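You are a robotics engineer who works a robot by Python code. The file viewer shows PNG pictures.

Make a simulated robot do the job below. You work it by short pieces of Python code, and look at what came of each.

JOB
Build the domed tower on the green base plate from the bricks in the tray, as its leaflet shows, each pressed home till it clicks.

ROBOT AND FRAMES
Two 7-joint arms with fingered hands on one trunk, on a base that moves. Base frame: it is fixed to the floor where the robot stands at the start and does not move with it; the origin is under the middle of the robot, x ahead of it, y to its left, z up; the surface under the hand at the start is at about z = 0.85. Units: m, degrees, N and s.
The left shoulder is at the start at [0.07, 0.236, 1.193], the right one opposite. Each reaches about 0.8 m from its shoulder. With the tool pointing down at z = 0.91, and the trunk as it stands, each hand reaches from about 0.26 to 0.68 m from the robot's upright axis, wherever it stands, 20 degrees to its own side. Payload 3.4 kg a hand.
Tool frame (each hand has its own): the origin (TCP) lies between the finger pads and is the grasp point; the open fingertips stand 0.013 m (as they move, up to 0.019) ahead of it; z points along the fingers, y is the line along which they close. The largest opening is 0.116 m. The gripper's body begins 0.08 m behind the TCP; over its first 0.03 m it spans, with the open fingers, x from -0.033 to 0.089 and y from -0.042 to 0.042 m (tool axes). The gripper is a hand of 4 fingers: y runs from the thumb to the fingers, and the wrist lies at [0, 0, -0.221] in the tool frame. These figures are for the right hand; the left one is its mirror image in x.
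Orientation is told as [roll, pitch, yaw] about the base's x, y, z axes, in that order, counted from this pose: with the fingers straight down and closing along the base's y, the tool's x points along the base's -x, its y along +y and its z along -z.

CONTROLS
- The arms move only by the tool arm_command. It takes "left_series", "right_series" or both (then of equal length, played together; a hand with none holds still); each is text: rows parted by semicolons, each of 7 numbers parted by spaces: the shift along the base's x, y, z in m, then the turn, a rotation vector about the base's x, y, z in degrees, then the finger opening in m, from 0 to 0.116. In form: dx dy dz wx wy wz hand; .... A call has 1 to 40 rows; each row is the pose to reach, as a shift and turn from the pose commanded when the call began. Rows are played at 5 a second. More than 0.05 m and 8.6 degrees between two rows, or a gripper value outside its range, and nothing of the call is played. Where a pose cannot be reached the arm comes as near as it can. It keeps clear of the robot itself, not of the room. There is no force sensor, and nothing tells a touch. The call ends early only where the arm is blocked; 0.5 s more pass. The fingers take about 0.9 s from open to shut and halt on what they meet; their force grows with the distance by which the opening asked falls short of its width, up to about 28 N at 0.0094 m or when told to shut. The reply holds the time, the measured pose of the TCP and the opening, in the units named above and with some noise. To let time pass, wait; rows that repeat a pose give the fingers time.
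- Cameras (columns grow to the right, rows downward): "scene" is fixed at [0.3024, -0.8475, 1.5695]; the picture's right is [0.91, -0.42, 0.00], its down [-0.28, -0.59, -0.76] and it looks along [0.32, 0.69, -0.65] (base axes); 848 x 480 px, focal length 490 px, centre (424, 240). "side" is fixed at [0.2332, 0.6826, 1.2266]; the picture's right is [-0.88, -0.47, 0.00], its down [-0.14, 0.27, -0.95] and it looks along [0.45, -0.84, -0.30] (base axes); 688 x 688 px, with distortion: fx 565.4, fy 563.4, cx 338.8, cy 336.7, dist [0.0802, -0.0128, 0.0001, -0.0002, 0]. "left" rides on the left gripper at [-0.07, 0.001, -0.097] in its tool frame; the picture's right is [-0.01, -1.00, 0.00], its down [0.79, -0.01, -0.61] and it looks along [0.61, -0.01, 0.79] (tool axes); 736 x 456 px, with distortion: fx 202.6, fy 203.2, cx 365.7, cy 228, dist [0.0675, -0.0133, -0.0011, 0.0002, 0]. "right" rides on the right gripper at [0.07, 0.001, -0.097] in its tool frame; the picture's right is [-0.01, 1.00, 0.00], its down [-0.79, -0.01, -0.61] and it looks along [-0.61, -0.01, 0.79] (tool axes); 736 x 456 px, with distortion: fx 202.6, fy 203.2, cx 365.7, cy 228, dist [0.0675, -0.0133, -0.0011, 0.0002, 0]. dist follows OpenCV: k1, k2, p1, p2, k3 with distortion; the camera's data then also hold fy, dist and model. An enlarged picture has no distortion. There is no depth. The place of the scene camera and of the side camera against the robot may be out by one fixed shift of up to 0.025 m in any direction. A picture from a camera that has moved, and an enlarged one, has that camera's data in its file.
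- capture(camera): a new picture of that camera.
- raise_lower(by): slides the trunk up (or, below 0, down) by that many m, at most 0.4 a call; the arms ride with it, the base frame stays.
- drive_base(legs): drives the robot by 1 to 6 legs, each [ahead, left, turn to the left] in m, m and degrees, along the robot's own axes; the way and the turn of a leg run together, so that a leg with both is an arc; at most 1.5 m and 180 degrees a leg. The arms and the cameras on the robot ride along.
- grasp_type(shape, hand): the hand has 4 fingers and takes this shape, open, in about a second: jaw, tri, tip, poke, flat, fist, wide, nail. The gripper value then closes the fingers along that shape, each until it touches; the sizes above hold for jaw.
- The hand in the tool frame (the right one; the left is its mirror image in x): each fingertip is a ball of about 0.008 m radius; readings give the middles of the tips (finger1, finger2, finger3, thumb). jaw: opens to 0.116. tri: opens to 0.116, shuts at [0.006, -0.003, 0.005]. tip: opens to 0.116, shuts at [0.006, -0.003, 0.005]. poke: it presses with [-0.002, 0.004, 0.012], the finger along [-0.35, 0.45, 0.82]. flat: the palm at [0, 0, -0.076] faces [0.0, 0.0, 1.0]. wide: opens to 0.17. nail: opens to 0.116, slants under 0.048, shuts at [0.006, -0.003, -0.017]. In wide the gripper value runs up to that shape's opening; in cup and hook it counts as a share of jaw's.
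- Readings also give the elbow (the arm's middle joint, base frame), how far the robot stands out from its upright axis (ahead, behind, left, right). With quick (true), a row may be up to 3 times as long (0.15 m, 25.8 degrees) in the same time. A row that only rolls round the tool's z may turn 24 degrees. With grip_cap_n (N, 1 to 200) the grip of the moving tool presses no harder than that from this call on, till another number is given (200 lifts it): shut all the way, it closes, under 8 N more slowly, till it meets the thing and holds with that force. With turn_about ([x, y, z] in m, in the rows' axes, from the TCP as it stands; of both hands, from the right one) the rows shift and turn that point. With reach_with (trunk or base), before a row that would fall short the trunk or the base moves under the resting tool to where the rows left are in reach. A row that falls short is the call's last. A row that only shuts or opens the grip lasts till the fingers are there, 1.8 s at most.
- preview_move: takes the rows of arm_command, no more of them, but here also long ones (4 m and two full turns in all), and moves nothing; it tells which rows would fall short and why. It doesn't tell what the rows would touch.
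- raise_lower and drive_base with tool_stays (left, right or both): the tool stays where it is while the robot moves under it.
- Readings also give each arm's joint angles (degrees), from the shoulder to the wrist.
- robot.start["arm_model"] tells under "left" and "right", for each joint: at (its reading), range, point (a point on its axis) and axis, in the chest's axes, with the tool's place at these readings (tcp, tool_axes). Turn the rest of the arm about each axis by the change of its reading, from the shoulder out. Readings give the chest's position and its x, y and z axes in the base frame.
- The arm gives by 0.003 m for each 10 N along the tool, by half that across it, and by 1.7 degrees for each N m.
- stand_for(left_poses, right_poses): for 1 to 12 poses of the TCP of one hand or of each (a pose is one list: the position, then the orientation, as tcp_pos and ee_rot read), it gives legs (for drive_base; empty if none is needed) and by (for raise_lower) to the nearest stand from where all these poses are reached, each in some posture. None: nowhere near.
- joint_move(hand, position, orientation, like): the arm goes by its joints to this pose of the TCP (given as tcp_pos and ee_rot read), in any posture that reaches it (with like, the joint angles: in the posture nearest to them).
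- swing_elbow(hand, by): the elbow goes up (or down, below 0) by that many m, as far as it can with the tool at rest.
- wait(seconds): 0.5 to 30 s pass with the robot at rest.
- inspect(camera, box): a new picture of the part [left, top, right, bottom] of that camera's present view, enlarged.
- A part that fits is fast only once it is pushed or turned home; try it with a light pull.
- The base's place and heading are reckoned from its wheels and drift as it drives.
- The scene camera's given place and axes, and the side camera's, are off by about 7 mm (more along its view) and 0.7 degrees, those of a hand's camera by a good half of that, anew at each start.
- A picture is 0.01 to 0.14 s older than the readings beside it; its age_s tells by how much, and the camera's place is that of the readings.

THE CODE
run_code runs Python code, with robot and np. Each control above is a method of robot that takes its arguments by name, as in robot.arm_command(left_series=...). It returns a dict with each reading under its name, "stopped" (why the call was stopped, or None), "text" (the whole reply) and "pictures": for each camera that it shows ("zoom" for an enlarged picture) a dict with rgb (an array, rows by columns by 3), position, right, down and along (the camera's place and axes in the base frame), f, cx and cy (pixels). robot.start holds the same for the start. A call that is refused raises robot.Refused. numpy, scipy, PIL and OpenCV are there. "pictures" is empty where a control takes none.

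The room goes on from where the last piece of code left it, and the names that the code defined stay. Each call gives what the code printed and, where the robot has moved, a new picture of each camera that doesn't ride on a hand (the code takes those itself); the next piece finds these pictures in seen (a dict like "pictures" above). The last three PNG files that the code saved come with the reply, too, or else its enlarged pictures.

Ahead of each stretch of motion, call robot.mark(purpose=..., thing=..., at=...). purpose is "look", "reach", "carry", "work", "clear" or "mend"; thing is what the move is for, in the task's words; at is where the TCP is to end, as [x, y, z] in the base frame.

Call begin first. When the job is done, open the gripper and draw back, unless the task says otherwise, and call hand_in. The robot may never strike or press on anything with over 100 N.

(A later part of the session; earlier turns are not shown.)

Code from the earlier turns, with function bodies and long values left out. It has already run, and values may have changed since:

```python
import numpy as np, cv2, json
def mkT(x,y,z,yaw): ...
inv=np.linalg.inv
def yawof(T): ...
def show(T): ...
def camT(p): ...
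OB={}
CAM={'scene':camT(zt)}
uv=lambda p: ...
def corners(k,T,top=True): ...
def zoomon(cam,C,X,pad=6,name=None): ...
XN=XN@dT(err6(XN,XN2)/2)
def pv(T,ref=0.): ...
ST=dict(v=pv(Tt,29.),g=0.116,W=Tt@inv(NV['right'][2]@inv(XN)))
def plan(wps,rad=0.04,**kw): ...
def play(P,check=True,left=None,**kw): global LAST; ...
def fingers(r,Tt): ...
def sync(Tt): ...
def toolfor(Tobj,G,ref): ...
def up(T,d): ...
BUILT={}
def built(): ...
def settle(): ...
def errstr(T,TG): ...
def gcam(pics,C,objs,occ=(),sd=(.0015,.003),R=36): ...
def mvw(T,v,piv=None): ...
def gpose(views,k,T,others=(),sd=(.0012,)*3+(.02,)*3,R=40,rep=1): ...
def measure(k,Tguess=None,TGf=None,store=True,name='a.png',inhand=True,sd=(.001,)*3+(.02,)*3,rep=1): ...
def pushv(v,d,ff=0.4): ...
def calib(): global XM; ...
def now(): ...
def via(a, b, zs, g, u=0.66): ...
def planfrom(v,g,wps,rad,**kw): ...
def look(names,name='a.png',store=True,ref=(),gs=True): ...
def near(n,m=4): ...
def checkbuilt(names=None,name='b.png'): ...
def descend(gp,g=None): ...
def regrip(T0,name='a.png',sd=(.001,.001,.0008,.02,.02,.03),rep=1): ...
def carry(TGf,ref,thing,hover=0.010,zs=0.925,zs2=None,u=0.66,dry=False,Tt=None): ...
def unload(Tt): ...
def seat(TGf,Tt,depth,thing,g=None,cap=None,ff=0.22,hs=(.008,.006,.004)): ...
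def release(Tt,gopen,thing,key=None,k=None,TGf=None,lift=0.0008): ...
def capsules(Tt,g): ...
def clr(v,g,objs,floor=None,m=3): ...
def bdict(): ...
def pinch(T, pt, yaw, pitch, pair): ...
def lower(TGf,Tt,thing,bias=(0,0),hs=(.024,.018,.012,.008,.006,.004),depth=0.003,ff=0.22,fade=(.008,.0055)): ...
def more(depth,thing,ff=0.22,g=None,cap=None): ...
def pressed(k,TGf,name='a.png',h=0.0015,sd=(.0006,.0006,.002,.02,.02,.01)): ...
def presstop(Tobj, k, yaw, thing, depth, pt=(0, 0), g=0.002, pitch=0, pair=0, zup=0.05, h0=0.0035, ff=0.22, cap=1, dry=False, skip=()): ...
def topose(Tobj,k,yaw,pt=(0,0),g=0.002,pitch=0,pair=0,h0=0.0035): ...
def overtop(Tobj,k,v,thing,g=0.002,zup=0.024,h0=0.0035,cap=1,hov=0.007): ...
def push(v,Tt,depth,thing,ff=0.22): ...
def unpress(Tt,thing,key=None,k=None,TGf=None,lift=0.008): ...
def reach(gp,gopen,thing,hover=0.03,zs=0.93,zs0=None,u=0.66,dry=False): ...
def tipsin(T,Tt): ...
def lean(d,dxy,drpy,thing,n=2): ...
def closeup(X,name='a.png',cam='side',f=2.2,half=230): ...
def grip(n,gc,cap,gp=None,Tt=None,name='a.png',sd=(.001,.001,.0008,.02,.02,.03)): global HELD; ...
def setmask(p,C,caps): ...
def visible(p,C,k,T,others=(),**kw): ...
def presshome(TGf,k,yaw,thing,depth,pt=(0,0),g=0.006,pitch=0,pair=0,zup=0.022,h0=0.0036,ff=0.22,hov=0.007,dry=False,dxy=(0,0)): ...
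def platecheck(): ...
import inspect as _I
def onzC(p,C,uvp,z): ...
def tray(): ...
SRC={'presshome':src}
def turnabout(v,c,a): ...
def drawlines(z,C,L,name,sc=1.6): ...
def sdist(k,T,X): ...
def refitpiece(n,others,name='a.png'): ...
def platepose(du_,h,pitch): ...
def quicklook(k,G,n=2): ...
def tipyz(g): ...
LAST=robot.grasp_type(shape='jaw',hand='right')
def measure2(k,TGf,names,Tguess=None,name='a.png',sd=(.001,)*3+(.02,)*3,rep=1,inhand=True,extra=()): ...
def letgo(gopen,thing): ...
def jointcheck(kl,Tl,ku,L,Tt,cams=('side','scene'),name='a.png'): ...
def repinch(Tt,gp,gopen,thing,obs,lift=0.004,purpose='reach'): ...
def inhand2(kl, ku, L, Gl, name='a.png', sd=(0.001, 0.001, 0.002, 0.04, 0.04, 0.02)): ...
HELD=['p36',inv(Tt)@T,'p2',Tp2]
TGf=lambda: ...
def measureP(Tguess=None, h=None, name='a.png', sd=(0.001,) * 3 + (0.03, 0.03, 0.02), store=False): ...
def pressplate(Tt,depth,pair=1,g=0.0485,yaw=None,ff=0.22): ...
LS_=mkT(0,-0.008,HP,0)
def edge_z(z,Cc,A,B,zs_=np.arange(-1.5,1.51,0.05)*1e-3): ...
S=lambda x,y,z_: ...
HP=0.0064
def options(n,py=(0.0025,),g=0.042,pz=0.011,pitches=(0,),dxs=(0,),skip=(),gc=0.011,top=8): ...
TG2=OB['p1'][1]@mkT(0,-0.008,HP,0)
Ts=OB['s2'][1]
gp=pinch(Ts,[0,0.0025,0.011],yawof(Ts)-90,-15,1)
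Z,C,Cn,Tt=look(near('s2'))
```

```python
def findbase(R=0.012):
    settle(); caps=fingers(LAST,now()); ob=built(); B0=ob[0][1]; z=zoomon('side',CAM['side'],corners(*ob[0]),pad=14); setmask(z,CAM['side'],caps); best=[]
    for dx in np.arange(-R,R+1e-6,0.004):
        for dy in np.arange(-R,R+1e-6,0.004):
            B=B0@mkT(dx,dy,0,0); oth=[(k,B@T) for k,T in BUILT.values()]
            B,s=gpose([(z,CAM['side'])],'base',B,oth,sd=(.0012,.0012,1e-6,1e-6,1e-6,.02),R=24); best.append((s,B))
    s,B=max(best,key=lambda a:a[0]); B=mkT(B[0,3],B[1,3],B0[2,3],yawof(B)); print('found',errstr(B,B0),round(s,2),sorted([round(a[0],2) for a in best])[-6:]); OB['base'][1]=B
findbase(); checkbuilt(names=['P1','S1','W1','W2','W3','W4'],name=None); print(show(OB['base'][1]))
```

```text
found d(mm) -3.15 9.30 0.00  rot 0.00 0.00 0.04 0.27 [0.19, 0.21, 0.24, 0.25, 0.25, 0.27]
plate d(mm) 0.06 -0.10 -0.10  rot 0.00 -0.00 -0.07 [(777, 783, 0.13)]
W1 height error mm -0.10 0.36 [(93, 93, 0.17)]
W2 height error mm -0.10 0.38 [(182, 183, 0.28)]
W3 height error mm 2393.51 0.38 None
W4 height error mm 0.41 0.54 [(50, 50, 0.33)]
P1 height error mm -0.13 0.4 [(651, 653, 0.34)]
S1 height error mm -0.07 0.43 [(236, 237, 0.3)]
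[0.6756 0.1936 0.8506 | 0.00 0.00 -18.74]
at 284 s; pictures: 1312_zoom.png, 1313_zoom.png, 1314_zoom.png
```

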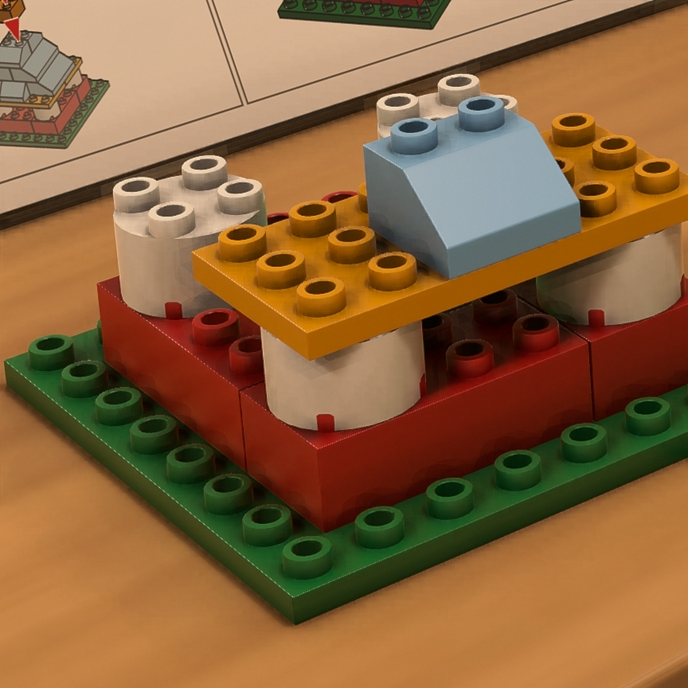

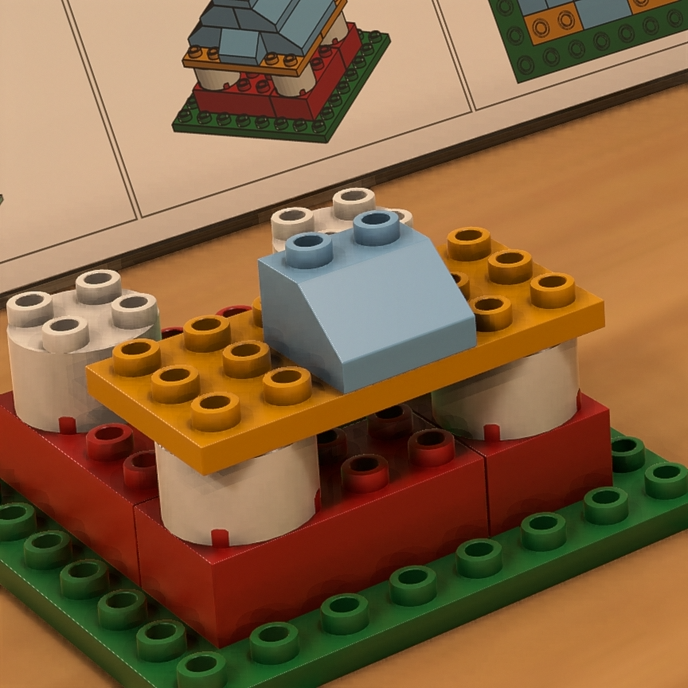

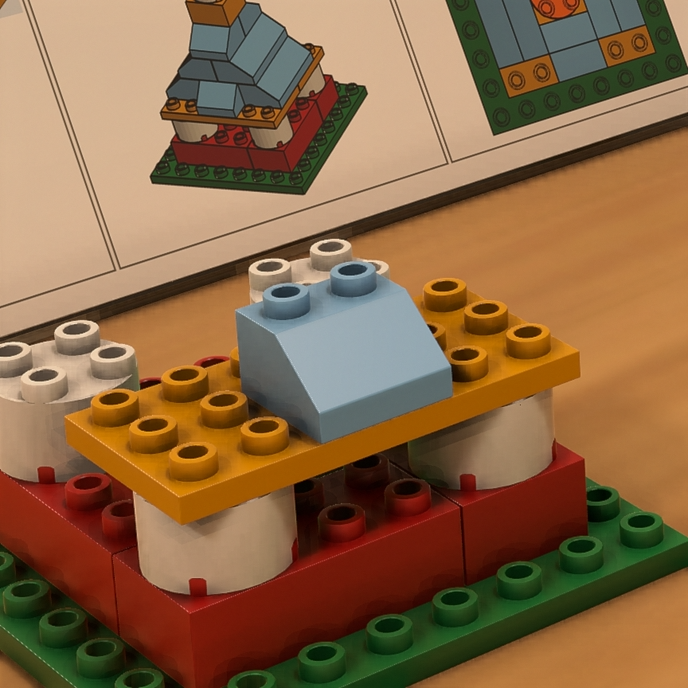

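```python
T,Tt=grip('s2',0.020,4,gp,Tt,name=None)
TGf=lambda:OB['p1'][1]@mkT(0,-0.008,HP,0)
vh=toolfor(up(TGf(),0.009),HELD[1],-100); v0=ST['v'].copy(); g=ST['g']; print(vh)
P=plan([np.r_[v0[:2],0.912,v0[3:],g],np.r_[vh[:2],0.910,vh[3:],g],np.r_[vh,g]],rad=0.012,ramp=(3,3)); print(len(P),min(clr(p[:6],0.011,tray(),m=1)[0] for p in P))
robot.mark(purpose='carry',thing='small blue slope',at=list(vh[:3])); play(P)
T,Tt=measure2('s22',TGf,['p1','L3','L4'],sd=(.001,.001,.001,.05,.05,.02),rep=2)
```

```text
t 285.8 stopped None tcp [0.5704, -0.3393, 0.8768] [0.4, -14.9, -126.1] gap 0.0249 q [51.2, 120.1, -85.8, 136.6, 79.1, -70.7, 85.9] chest z 1.1929
 tips [[0.0189, 0.023, 0.0044], [-0.0192, 0.0138, 0.0027], [-0.0187, -0.0152, 0.0019], [0.0179, -0.0213, 0.0041]]
["right joints allow a turn about the tool's z of: [80.0, -260.0]"]
moved d(mm) 0.32 -0.08 1.05  rot -0.29 1.56 0.08 0.405 [(285, 289, 0.29)]
in hand [0.0192 0.0017 0.0148 | -165.80 -1.43 89.31] tool-cmd [-1.26  0.82 -0.24  0.16  0.07 -0.27]
[[21.0, 2.2, 10.8], [11.3, -34.3, 21.5], [-17.7, -33.5, 21.3], [-23.3, 1.5, 10.1]]
[   0.8176   -0.4465    0.89      1.607   -14.1816 -100.7392]
11 (5.7, 'p1')
t 289.2 stopped None tcp [0.8231, -0.4494, 0.8897] [1.7, -14.1, -101.3] gap 0.0249 q [53.1, 88.9, -68.9, 72.0, 80.4, -78.9, 25.4] chest z 1.1935
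 tips [[0.0189, 0.023, 0.0044], [-0.0201, 0.0126, 0.0036], [-0.0187, -0.0156, 0.0028], [0.0175, -0.0217, 0.0048]]
["right joints allow a turn about the tool's z of: [140.0, -190.0]"]
cam vs guess [ 1.8  -0.26 -0.82  0.09 -0.24 -0.04] 0.33 {'n': 479, 'med': 0.28, 'sd': array([0.28, 0.34, 0.14, 0.18, 0.12, 0.06])}
OFFSET  : d(mm) -0.15 0.23 7.76  rot 0.19 -0.37 -0.50 0.494 [(287, 289, 0.28)]
tool-cmd [-0.36  0.28 -1.23 -0.07  0.21 -0.54]
in hand [0.0192 0.0019 0.0149 | -165.88 -0.98 89.37]
tips in piece [[20.9, 2.1, 10.7], [10.1, -35.4, 20.7], [-18.1, -33.7, 20.6], [-23.8, 1.0, 9.7]]
at 289 s; pictures: scene, side, a.png
```

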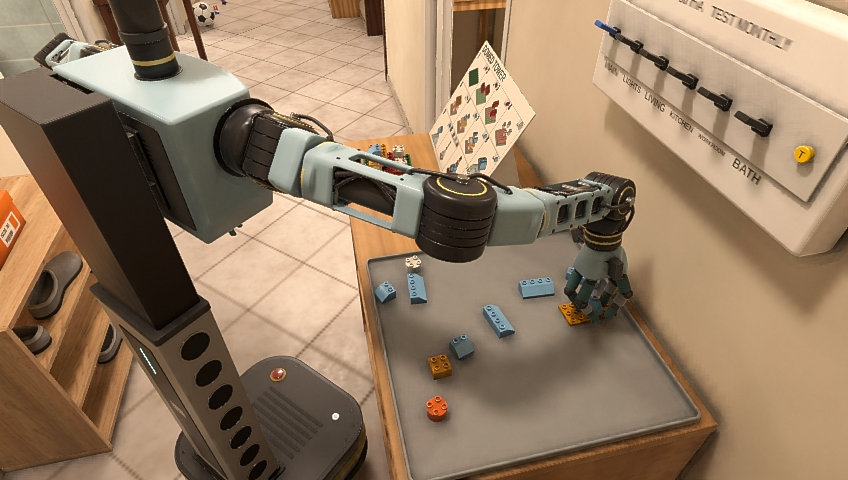

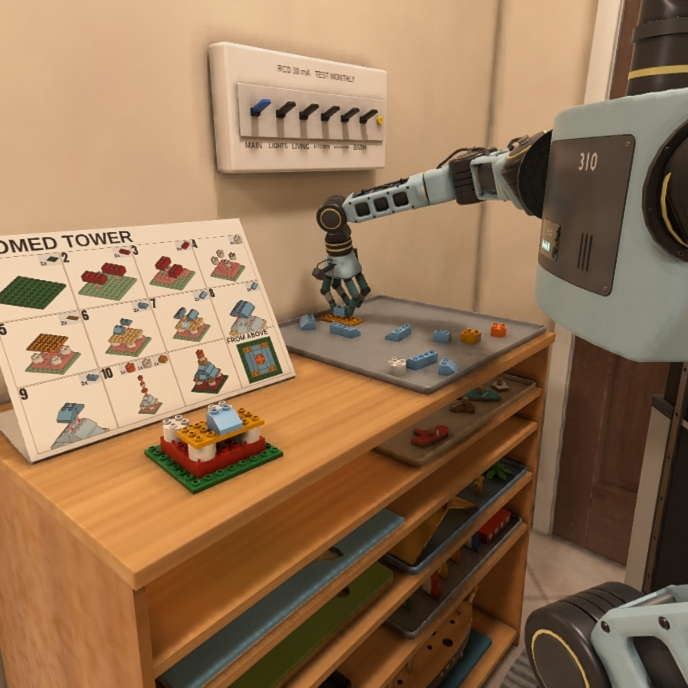

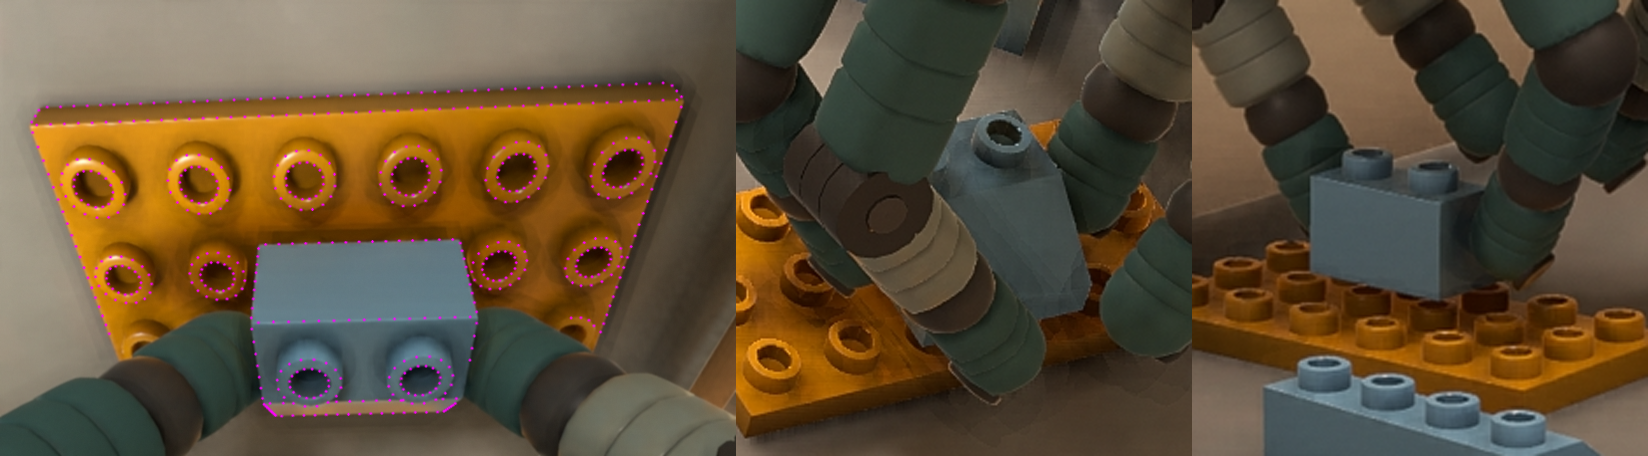

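```python
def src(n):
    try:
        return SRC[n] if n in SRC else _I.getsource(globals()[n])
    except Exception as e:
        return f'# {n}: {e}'
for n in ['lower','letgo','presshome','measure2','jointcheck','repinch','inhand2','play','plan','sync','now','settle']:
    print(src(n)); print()
```

```text
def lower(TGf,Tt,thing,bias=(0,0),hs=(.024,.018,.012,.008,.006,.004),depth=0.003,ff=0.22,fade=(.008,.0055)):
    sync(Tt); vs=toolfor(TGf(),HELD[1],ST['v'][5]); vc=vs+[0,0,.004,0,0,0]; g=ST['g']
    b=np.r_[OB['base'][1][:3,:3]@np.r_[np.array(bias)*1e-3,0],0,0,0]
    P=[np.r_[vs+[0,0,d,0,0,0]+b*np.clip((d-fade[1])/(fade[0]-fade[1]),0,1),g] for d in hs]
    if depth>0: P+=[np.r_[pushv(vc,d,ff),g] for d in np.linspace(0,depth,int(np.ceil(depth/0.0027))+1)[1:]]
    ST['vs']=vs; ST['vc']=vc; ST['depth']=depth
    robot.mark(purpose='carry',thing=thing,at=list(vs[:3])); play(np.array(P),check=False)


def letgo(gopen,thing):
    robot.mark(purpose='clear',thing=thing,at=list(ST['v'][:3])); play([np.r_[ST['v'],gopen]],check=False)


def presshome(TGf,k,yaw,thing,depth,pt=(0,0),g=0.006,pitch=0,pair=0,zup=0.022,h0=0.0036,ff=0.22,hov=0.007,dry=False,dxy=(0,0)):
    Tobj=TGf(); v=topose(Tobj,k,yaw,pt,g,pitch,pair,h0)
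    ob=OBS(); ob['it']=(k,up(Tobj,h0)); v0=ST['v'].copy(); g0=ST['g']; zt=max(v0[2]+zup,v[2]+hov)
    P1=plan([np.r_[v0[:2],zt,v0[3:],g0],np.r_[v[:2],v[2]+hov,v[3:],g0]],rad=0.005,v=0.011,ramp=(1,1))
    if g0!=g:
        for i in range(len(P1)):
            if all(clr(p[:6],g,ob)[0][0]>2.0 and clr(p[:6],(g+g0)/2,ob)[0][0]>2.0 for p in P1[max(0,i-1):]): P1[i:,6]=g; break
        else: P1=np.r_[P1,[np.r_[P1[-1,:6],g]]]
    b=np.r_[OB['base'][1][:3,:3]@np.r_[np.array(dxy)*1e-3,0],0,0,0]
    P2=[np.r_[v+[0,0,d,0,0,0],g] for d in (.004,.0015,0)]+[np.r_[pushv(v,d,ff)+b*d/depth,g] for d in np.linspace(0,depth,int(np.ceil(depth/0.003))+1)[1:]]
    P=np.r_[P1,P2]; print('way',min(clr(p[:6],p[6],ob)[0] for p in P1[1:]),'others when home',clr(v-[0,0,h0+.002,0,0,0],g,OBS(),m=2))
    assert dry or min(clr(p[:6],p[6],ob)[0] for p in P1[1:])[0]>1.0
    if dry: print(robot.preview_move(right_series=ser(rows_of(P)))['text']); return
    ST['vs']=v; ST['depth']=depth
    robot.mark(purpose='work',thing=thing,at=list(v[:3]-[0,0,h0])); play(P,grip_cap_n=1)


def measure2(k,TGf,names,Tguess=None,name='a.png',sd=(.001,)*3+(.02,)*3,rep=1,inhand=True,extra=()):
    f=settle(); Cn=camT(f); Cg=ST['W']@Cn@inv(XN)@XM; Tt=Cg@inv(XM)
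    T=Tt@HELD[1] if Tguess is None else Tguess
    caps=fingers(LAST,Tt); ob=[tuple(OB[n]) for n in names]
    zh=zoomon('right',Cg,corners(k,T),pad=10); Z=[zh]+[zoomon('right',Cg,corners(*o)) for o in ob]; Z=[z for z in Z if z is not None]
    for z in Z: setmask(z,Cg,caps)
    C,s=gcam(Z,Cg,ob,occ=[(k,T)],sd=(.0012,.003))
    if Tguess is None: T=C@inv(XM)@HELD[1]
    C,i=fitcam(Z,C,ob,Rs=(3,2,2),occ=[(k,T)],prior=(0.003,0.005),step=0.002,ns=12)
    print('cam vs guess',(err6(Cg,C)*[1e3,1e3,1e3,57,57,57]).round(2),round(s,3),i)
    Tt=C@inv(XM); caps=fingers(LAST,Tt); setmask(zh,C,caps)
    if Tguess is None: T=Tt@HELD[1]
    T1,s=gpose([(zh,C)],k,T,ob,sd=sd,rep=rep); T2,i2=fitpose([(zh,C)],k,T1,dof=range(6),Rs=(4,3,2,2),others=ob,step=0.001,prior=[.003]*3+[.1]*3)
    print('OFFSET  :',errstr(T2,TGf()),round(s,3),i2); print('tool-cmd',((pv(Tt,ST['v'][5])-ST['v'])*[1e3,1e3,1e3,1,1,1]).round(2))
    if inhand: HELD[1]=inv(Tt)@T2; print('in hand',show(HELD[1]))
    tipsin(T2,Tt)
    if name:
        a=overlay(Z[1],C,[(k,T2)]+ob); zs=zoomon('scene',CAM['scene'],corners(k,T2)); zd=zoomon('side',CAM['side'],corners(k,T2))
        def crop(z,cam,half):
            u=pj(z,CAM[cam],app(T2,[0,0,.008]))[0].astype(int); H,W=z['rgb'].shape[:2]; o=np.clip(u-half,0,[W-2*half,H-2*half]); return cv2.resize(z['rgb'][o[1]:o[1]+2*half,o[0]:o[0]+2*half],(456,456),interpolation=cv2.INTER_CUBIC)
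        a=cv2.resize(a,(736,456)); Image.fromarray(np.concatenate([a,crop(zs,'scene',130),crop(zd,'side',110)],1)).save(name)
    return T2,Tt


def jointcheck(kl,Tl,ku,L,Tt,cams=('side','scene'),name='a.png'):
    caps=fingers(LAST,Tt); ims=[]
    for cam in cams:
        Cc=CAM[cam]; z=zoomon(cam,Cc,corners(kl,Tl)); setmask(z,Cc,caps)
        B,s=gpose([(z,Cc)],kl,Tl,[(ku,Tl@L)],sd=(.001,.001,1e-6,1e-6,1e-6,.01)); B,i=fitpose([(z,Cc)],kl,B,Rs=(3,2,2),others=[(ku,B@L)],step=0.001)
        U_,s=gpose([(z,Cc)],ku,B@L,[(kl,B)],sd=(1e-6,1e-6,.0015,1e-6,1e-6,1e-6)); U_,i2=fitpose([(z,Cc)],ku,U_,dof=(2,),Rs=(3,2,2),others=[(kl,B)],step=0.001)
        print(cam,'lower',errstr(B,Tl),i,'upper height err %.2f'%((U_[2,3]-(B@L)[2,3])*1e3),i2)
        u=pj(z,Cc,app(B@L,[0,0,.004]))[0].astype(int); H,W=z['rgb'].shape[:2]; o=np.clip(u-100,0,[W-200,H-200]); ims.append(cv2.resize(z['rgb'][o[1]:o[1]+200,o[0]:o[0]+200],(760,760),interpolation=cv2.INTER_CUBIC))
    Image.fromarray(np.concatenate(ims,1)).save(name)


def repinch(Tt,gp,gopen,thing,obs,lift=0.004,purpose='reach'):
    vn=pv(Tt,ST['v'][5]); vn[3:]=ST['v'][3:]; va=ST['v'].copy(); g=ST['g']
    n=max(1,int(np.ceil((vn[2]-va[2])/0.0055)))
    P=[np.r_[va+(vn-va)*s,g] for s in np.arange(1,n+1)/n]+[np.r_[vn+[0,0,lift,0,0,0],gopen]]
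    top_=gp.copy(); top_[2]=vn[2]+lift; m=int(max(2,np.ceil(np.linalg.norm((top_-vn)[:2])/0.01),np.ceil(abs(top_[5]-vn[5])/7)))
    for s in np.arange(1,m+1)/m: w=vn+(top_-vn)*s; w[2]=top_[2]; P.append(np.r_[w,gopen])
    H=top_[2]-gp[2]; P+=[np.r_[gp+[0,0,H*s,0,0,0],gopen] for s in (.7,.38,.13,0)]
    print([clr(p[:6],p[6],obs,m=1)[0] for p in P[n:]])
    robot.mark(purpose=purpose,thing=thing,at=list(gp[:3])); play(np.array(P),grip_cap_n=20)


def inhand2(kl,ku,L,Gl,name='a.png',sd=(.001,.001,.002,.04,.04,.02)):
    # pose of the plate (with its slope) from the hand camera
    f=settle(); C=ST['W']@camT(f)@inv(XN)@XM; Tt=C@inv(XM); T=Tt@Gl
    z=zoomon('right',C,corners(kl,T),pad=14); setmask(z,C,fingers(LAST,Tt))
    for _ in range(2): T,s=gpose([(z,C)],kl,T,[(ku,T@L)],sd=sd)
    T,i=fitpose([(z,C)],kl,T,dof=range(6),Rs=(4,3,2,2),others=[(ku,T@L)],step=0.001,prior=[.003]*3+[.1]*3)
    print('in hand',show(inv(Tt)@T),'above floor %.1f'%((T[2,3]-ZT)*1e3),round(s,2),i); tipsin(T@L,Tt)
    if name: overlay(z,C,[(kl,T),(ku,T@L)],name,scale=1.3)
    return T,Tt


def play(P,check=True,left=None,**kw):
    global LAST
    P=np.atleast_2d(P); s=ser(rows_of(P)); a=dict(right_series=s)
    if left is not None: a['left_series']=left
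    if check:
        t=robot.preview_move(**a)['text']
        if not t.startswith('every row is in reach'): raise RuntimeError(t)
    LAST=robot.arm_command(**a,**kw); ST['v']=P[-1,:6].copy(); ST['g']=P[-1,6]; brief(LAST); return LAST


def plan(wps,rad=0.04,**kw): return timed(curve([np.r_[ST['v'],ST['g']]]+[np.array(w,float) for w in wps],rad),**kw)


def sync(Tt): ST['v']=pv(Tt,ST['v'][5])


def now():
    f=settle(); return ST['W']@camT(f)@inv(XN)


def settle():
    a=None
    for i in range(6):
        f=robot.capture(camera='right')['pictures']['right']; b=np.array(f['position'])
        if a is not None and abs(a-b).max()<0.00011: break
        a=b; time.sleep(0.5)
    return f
at 289 s; pictures: none, as the robot has not moved
```

```python
lower(TGf,Tt,'small blue slope',hs=(.007,.0055,.004),depth=0.0015)
T,Tt=measure2('s22',TGf,['p1','L3','L4'],Tguess=up(TGf(),0.0036),sd=(.0008,.0008,.001,.02,.02,.02))
```

```text
t 290.2 stopped None tcp [0.8233, -0.4492, 0.8856] [1.6, -14.1, -100.8] gap 0.0248 q [52.8, 88.4, -69.1, 71.3, 80.4, -78.3, 24.8] chest z 1.1935
 tips [[0.0189, 0.023, 0.0044], [-0.0201, 0.0126, 0.0036], [-0.0187, -0.0156, 0.0028], [0.0175, -0.0217, 0.0048]]
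["right joints allow a turn about the tool's z of: [140.0, -190.0]"]
cam vs guess [ 1.8   0.02 -0.84  0.13 -0.26 -0.11] 0.338 {'n': 486, 'med': 0.28, 'sd': array([0.27, 0.34, 0.14, 0.19, 0.12, 0.06])}
OFFSET  : d(mm) 0.91 -0.11 4.16  rot -0.56 0.04 0.00 0.455 [(287, 289, 0.27)]
tool-cmd [ 0.53 -0.07  1.44  0.28  0.07 -0.09]
in hand [0.0190 0.0018 0.0147 | -166.49 -1.35 89.25]
tips in piece [[20.9, 2.2, 10.6], [10.0, -35.5, 20.2], [-18.2, -33.7, 19.9], [-23.8, 1.1, 9.4]]
at 290 s; pictures: scene, side, a.png
```

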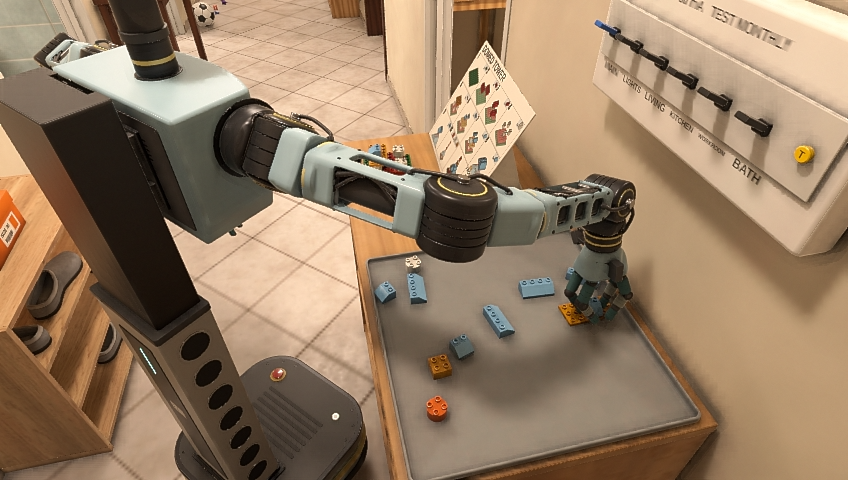

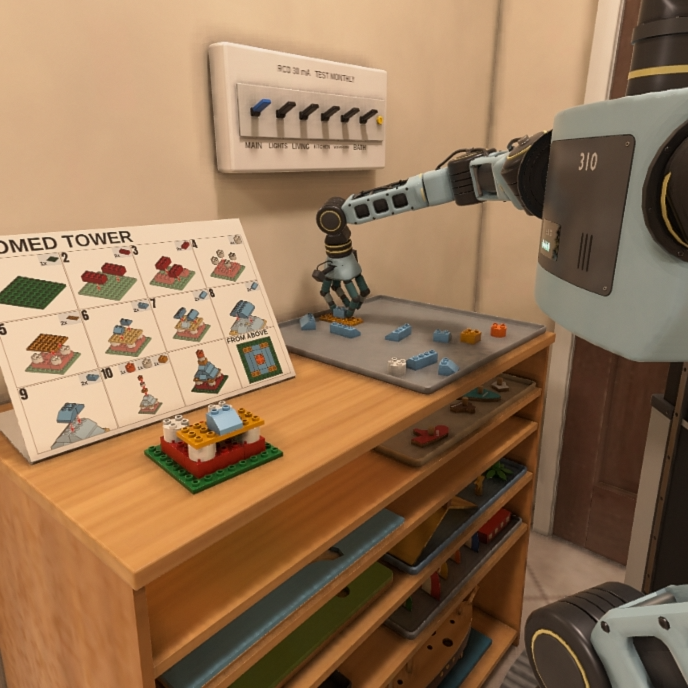

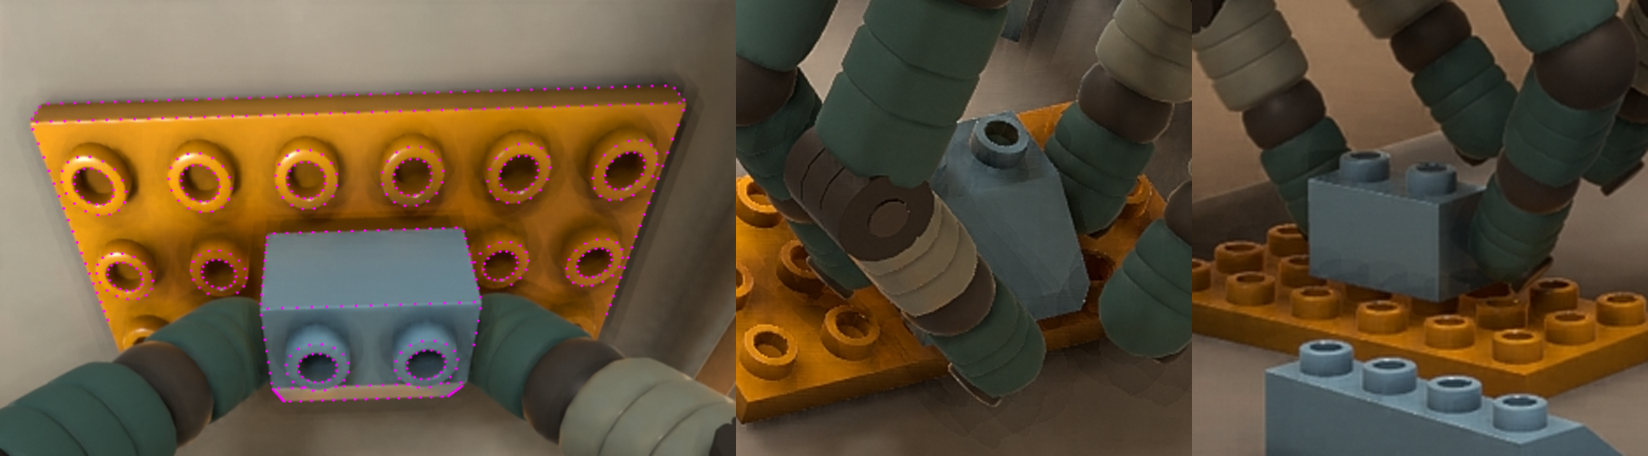

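```python
letgo(0.042,'small blue slope')
T,Tt=measure2('s22',TGf,['p1','L3','L4'],Tguess=up(TGf(),0.0036),sd=(.0008,.0008,.001,.02,.02,.02),inhand=False)
sync(Tt); OBS=tray
presshome(TGf,'s22',yawof(TGf())-90,'small blue slope',0.020,pt=(0,0.0058),g=0.002,pair=1,zup=0.025,h0=0.0033,dry=True)
```

```text
t 291.5 stopped None tcp [0.8232, -0.451, 0.8845] [1.6, -14.1, -100.7] gap 0.0426 q [52.7, 88.4, -69.2, 71.3, 80.4, -78.2, 24.8] chest z 1.1935
 tips [[0.0188, 0.0295, 0.0042], [-0.018, 0.0279, 0.0052], [-0.0193, -0.0277, 0.0038], [0.0188, -0.0285, 0.0053]]
["right joints allow a turn about the tool's z of: [140.0, -190.0]"]
cam vs guess [ 1.68 -0.89 -0.62  0.19 -0.13 -0.12] 0.27 {'n': 534, 'med': 0.32, 'sd': array([0.27, 0.29, 0.11, 0.16, 0.12, 0.06])}
OFFSET  : d(mm) 0.01 0.07 3.69  rot -1.09 0.33 0.10 0.463 [(286, 289, 0.29)]
tool-cmd [-0.12  0.27  0.32  0.28  0.05  0.03]
tips in piece [[27.5, 1.9, 10.6], [25.4, -34.1, 17.8], [-30.3, -34.7, 17.7], [-30.5, 2.1, 7.6]]
way (5.6, 'it') others when home [(17.6, 'p1'), (49.5, 'rim')]
every row is in reach
right fingertips at the last pose, as now bent (base frame): [[0.861, -0.437, 0.88], [0.853, -0.474, 0.879], [0.798, -0.465, 0.88], [0.804, -0.427, 0.879]]
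at 291 s; pictures: scene, side, a.png
```

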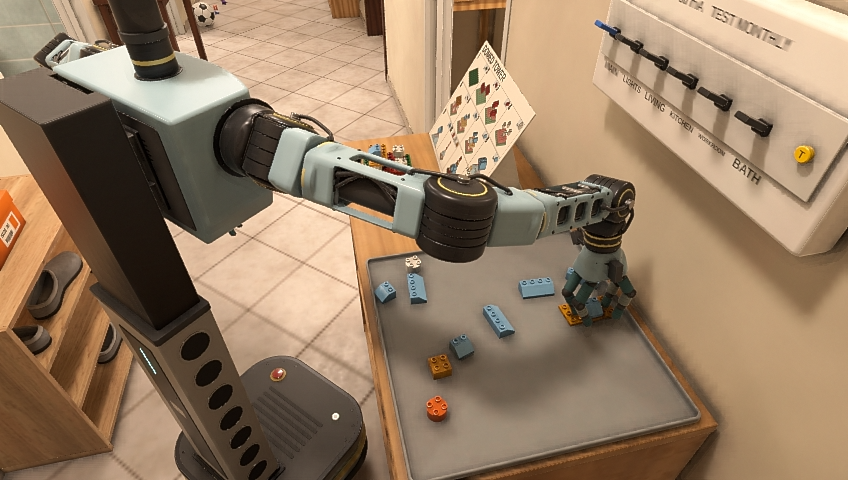

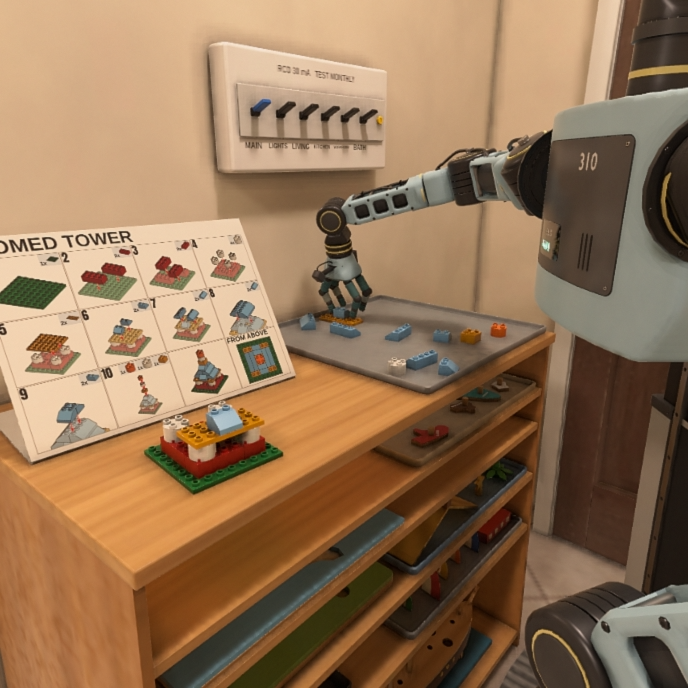

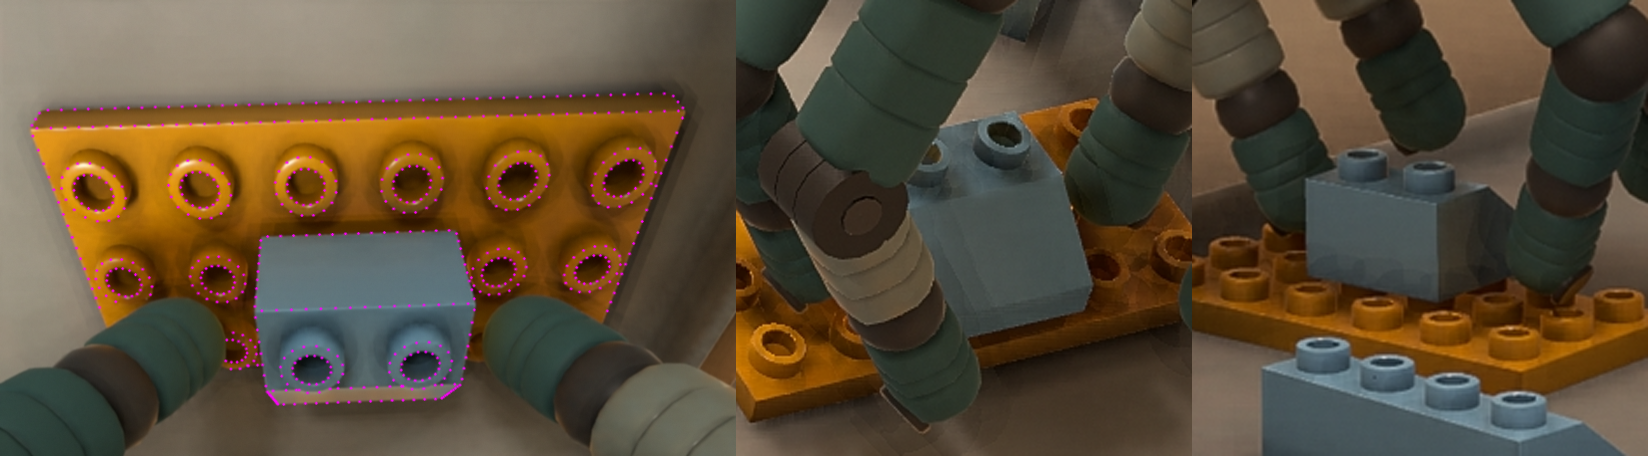

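```python
s=src('presshome').replace("dxy=(0,0)):","dxy=(0,0),cap=8):").replace("play(P,grip_cap_n=1)","play(P,grip_cap_n=cap)")
exec(s); SRC['presshome']=s
presshome(TGf,'s22',yawof(TGf())-90,'small blue slope',0.020,pt=(0,0.0058),g=0.002,pair=1,zup=0.025,h0=0.0033)
T,Tt=measure2('s22',TGf,['p1','L3','L4'],Tguess=up(TGf(),0.001),sd=(.0006,.0006,.002,.02,.02,.01),inhand=False,name='b.png')
jointcheck('p36',OB['p1'][1],'s22',LS_,Tt)
```

```text
way (5.6, 'it') others when home [(17.6, 'p1'), (49.5, 'rim')]
t 294.7 stopped None tcp [0.8224, -0.45, 0.8933] [-0.1, 0.1, -99.7] gap 0.0101 q [52.5, 88.7, -67.9, 60.8, 97.3, -76.4, 9.6] chest z 1.1936
 tips [[0.0188, 0.0004, 0.0012], [-0.0191, 0.0012, 0.0021], [-0.0187, -0.0113, 0.0033], [0.019, -0.0113, 0.0033]]
["right joints allow a turn about the tool's z of: [160.0, -180.0]"]
cam vs guess [-0.11 -0.06  0.06 -0.1   0.01 -0.06] 0.403 {'n': 504, 'med': 0.32, 'sd': array([0.35, 0.41, 0.17, 0.19, 0.14, 0.07])}
OFFSET  : d(mm) -0.00 0.03 0.22  rot -0.51 0.02 0.02 0.507 [(139, 139, 0.13)]
tool-cmd [-5.37  1.46 10.59 -0.27  0.13  0.45]
tips in piece [[-1.3, 4.0, 30.2], [-0.2, -33.8, 28.9], [-12.7, -33.5, 27.8], [-13.0, 4.2, 28.2]]
side lower d(mm) -0.35 0.34 0.29  rot 0.00 0.00 -0.03 [(721, 731, 0.21)] upper height err -0.02 [(154, 159, 0.36)]
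scene lower d(mm) 0.73 -0.22 -0.45  rot -0.00 -0.00 -0.06 [(474, 477, 0.14)] upper height err 0.25 [(43, 43, 0.35)]
at 301 s; pictures: scene, side, b.png, a.png
```

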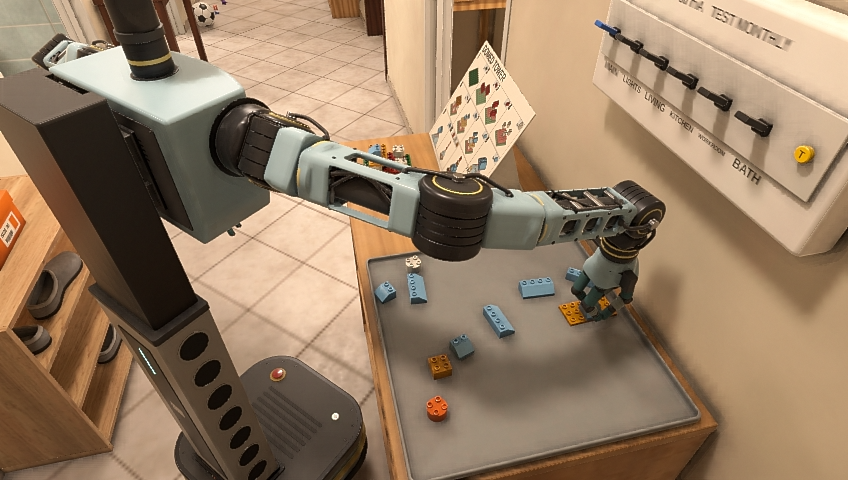

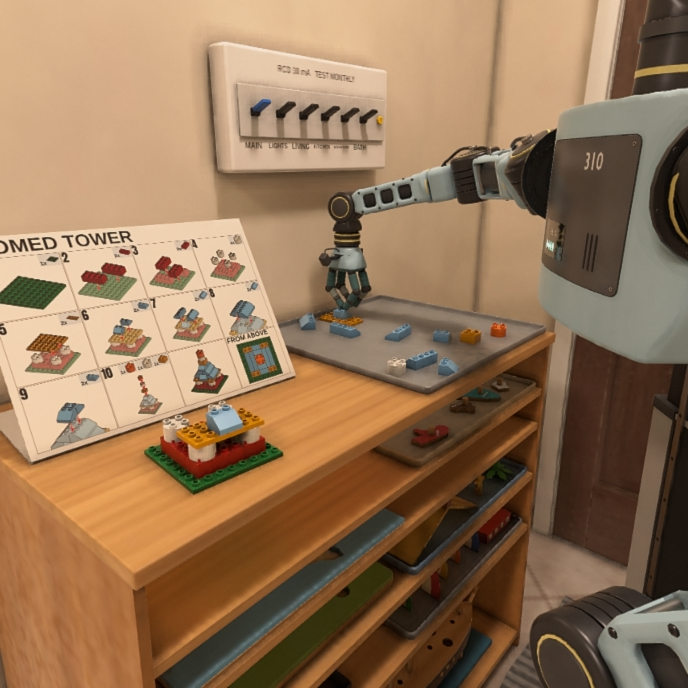

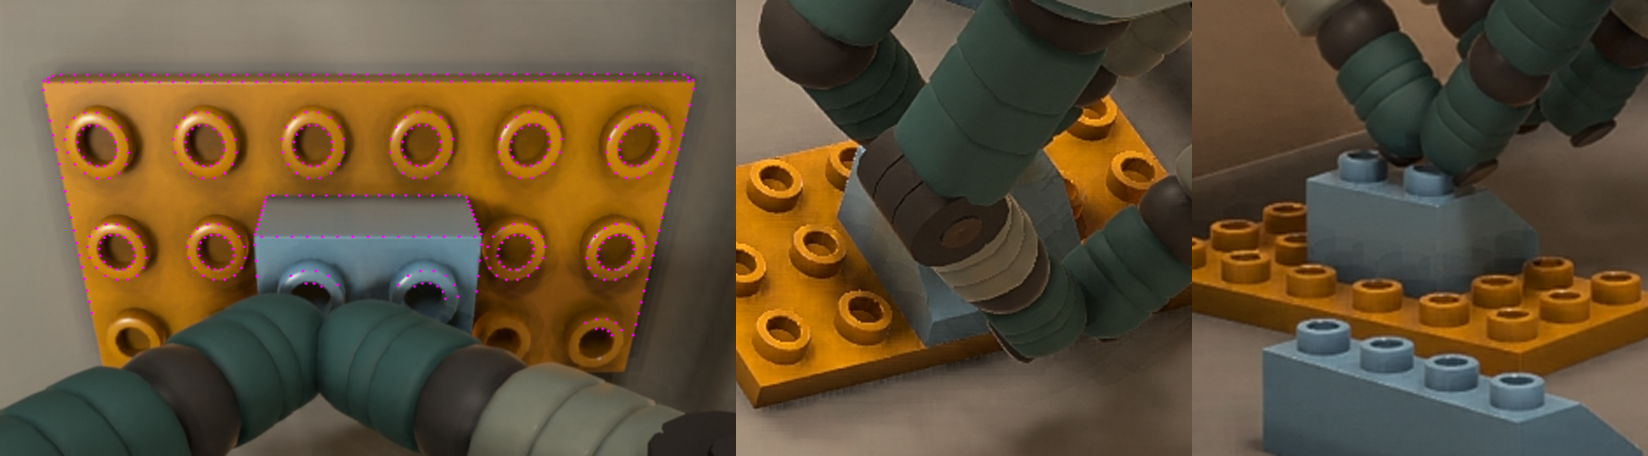

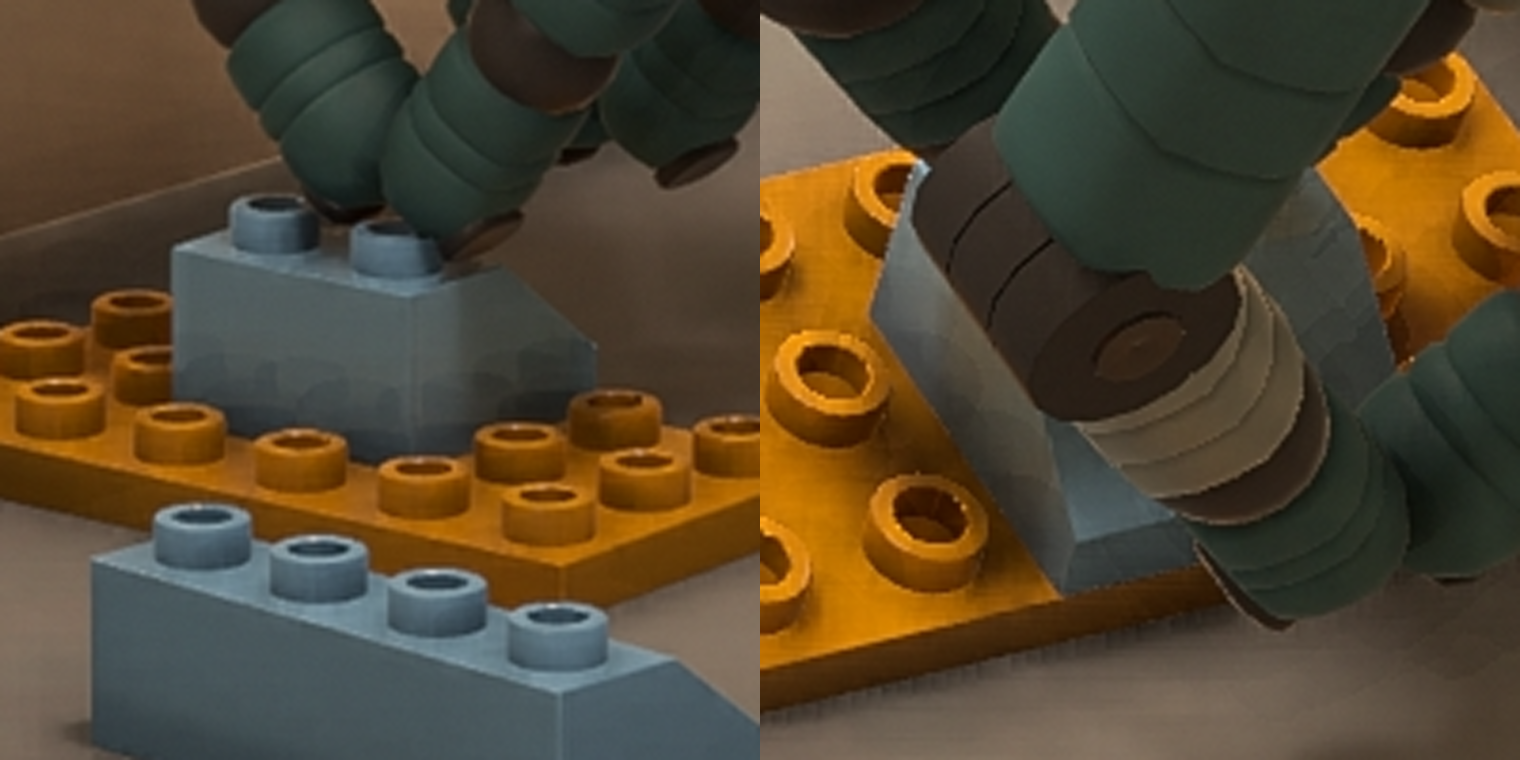

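```python
gp=pinch(TGf(),[0,0.006,0.0133],yawof(TGf())-90,0,1)
obs=tray(); obs['s2']=('s22',TGf())
repinch(Tt,gp,0.044,'yellow plate',obs)
T,Tt=measure2('s22',TGf,['p1','L3','L4'],Tguess=TGf(),sd=(.0004,.0004,.001,.01,.01,.01),inhand=False)
print(((pv(Tt,gp[5])-gp)*[1e3,1e3,1e3,1,1,1]).round(2))
```

```text
[(9.2, 's2'), (9.8, 's2'), (10.4, 's2'), (7.6, 's2'), (6.3, 's2'), (3.4, 'p1'), (1.6, 'p1')]
t 304.4 stopped None tcp [0.8265, -0.4482, 0.8814] [-0.1, -0.3, -100.1] gap 0.0429 q [51.0, 89.1, -68.5, 62.5, 97.4, -74.3, 11.1] chest z 1.1928
 tips [[0.0189, 0.0299, 0.0045], [-0.0192, 0.0289, 0.0044], [-0.0188, -0.0294, 0.0046], [0.0181, -0.0294, 0.0048]]
["right joints allow a turn about the tool's z of: [160.0, -180.0]"]
cam vs guess [-1.14  0.69 -1.78 -0.07  0.   -0.25] 0.341 {'n': 493, 'med': 0.35, 'sd': array([0.33, 0.31, 0.12, 0.15, 0.14, 0.07])}
OFFSET  : d(mm) -0.01 0.03 0.19  rot -0.53 0.02 -0.07 0.482 [(299, 299, 0.21)]
tool-cmd [-2.12  0.25  1.12 -0.21 -0.46  0.28]
tips in piece [[27.6, 5.8, 14.4], [26.9, -32.4, 14.4], [-31.4, -32.3, 14.3], [-31.7, 4.6, 14.2]]
[-2.12  0.25  1.12 -0.21 -0.46  0.28]
at 304 s; pictures: scene, side, a.png
```

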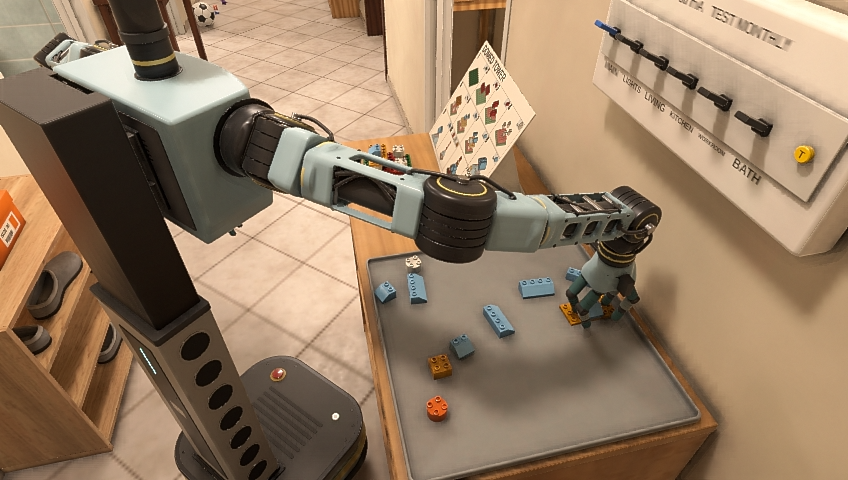

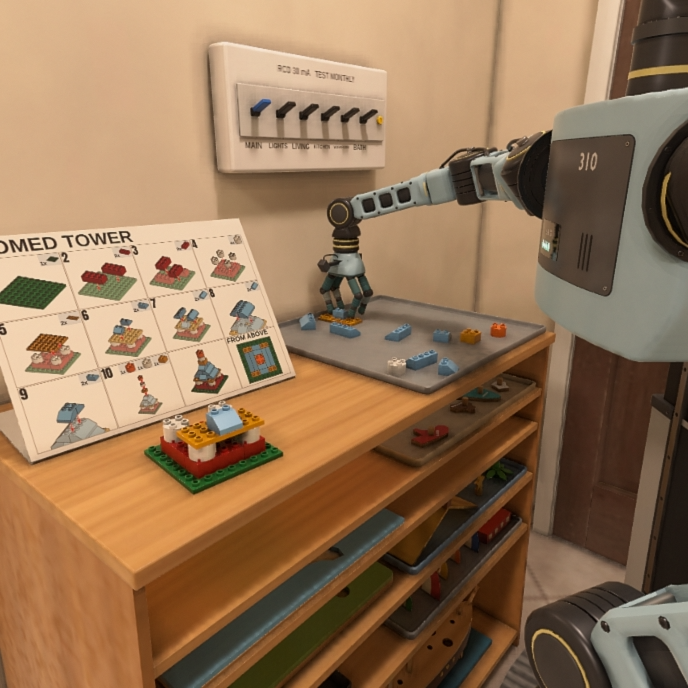

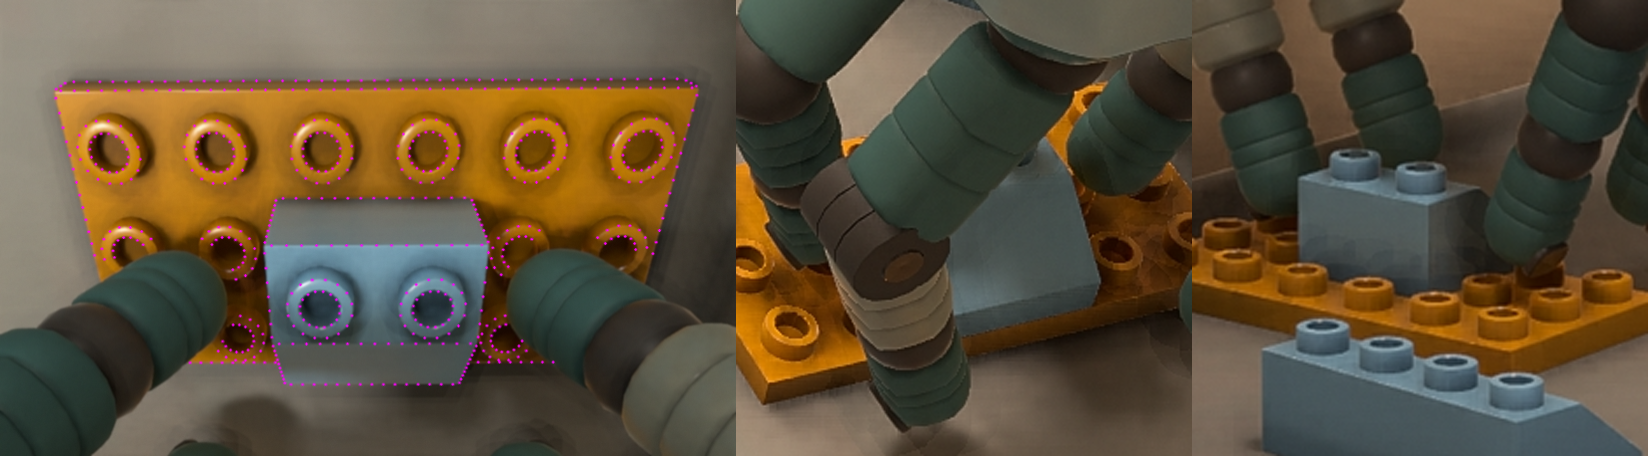

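```python
sync(Tt)
play([np.r_[gp,0.044],np.r_[gp,0.044],np.r_[gp,0.020]],check=False,grip_cap_n=6)
Tp=OB.pop('p1')[1]
Tt=now(); Tt=ST['W']@camT(settle())@inv(XN)
T,Tt=inhand2('p36','s22',LS_,inv(Tt)@Tp,name='b.png'); G=inv(Tt)@T
robot.mark(purpose='carry',thing='yellow plate',at=list(ST['v'][:3]+[0,0,.01]))
v=ST['v'].copy(); play([np.r_[v+[0,0,h,0,0,0],0.020] for h in (.002,.006,.010)],check=False)
T,Tt=inhand2('p36','s22',LS_,G)
```

```text
t 306.1 stopped None tcp [0.8264, -0.4473, 0.8799] [0.1, 0.2, -100.0] gap 0.0264 q [51.1, 88.5, -68.3, 61.4, 97.7, -74.4, 10.4] chest z 1.1928
 tips [[0.0185, 0.021, 0.0047], [-0.0196, 0.0141, 0.0017], [-0.019, -0.0129, 0.0017], [0.0189, -0.0221, 0.0036]]
["right joints allow a turn about the tool's z of: [160.0, -180.0]"]
in hand [0.0206 0.0006 0.0243 | -179.99 0.17 90.30] above floor -0.0 0.42 [(525, 528, 0.23)]
tips in piece [[20.4, 6.0, 13.6], [13.7, -32.1, 16.6], [-13.3, -31.7, 16.7], [-22.7, 6.2, 14.8]]
t 307.2 stopped None tcp [0.8274, -0.4483, 0.8898] [0.1, 0.1, -100.0] gap 0.0256 q [51.7, 89.1, -67.5, 62.1, 97.2, -75.7, 10.7] chest z 1.1928
 tips [[0.0185, 0.021, 0.0047], [-0.0196, 0.0123, 0.0021], [-0.0184, -0.0108, 0.0019], [0.0189, -0.0221, 0.0036]]
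["right joints allow a turn about the tool's z of: [160.0, -180.0]"]
in hand [0.0206 0.0006 0.0243 | -179.79 -0.16 90.31] above floor 9.4 0.41 [(528, 529, 0.25)]
tips in piece [[20.3, 6.1, 13.7], [11.8, -32.1, 16.4], [-11.3, -31.0, 16.6], [-22.8, 6.2, 14.7]]
at 307 s; pictures: scene, side, b.png, a.png
```

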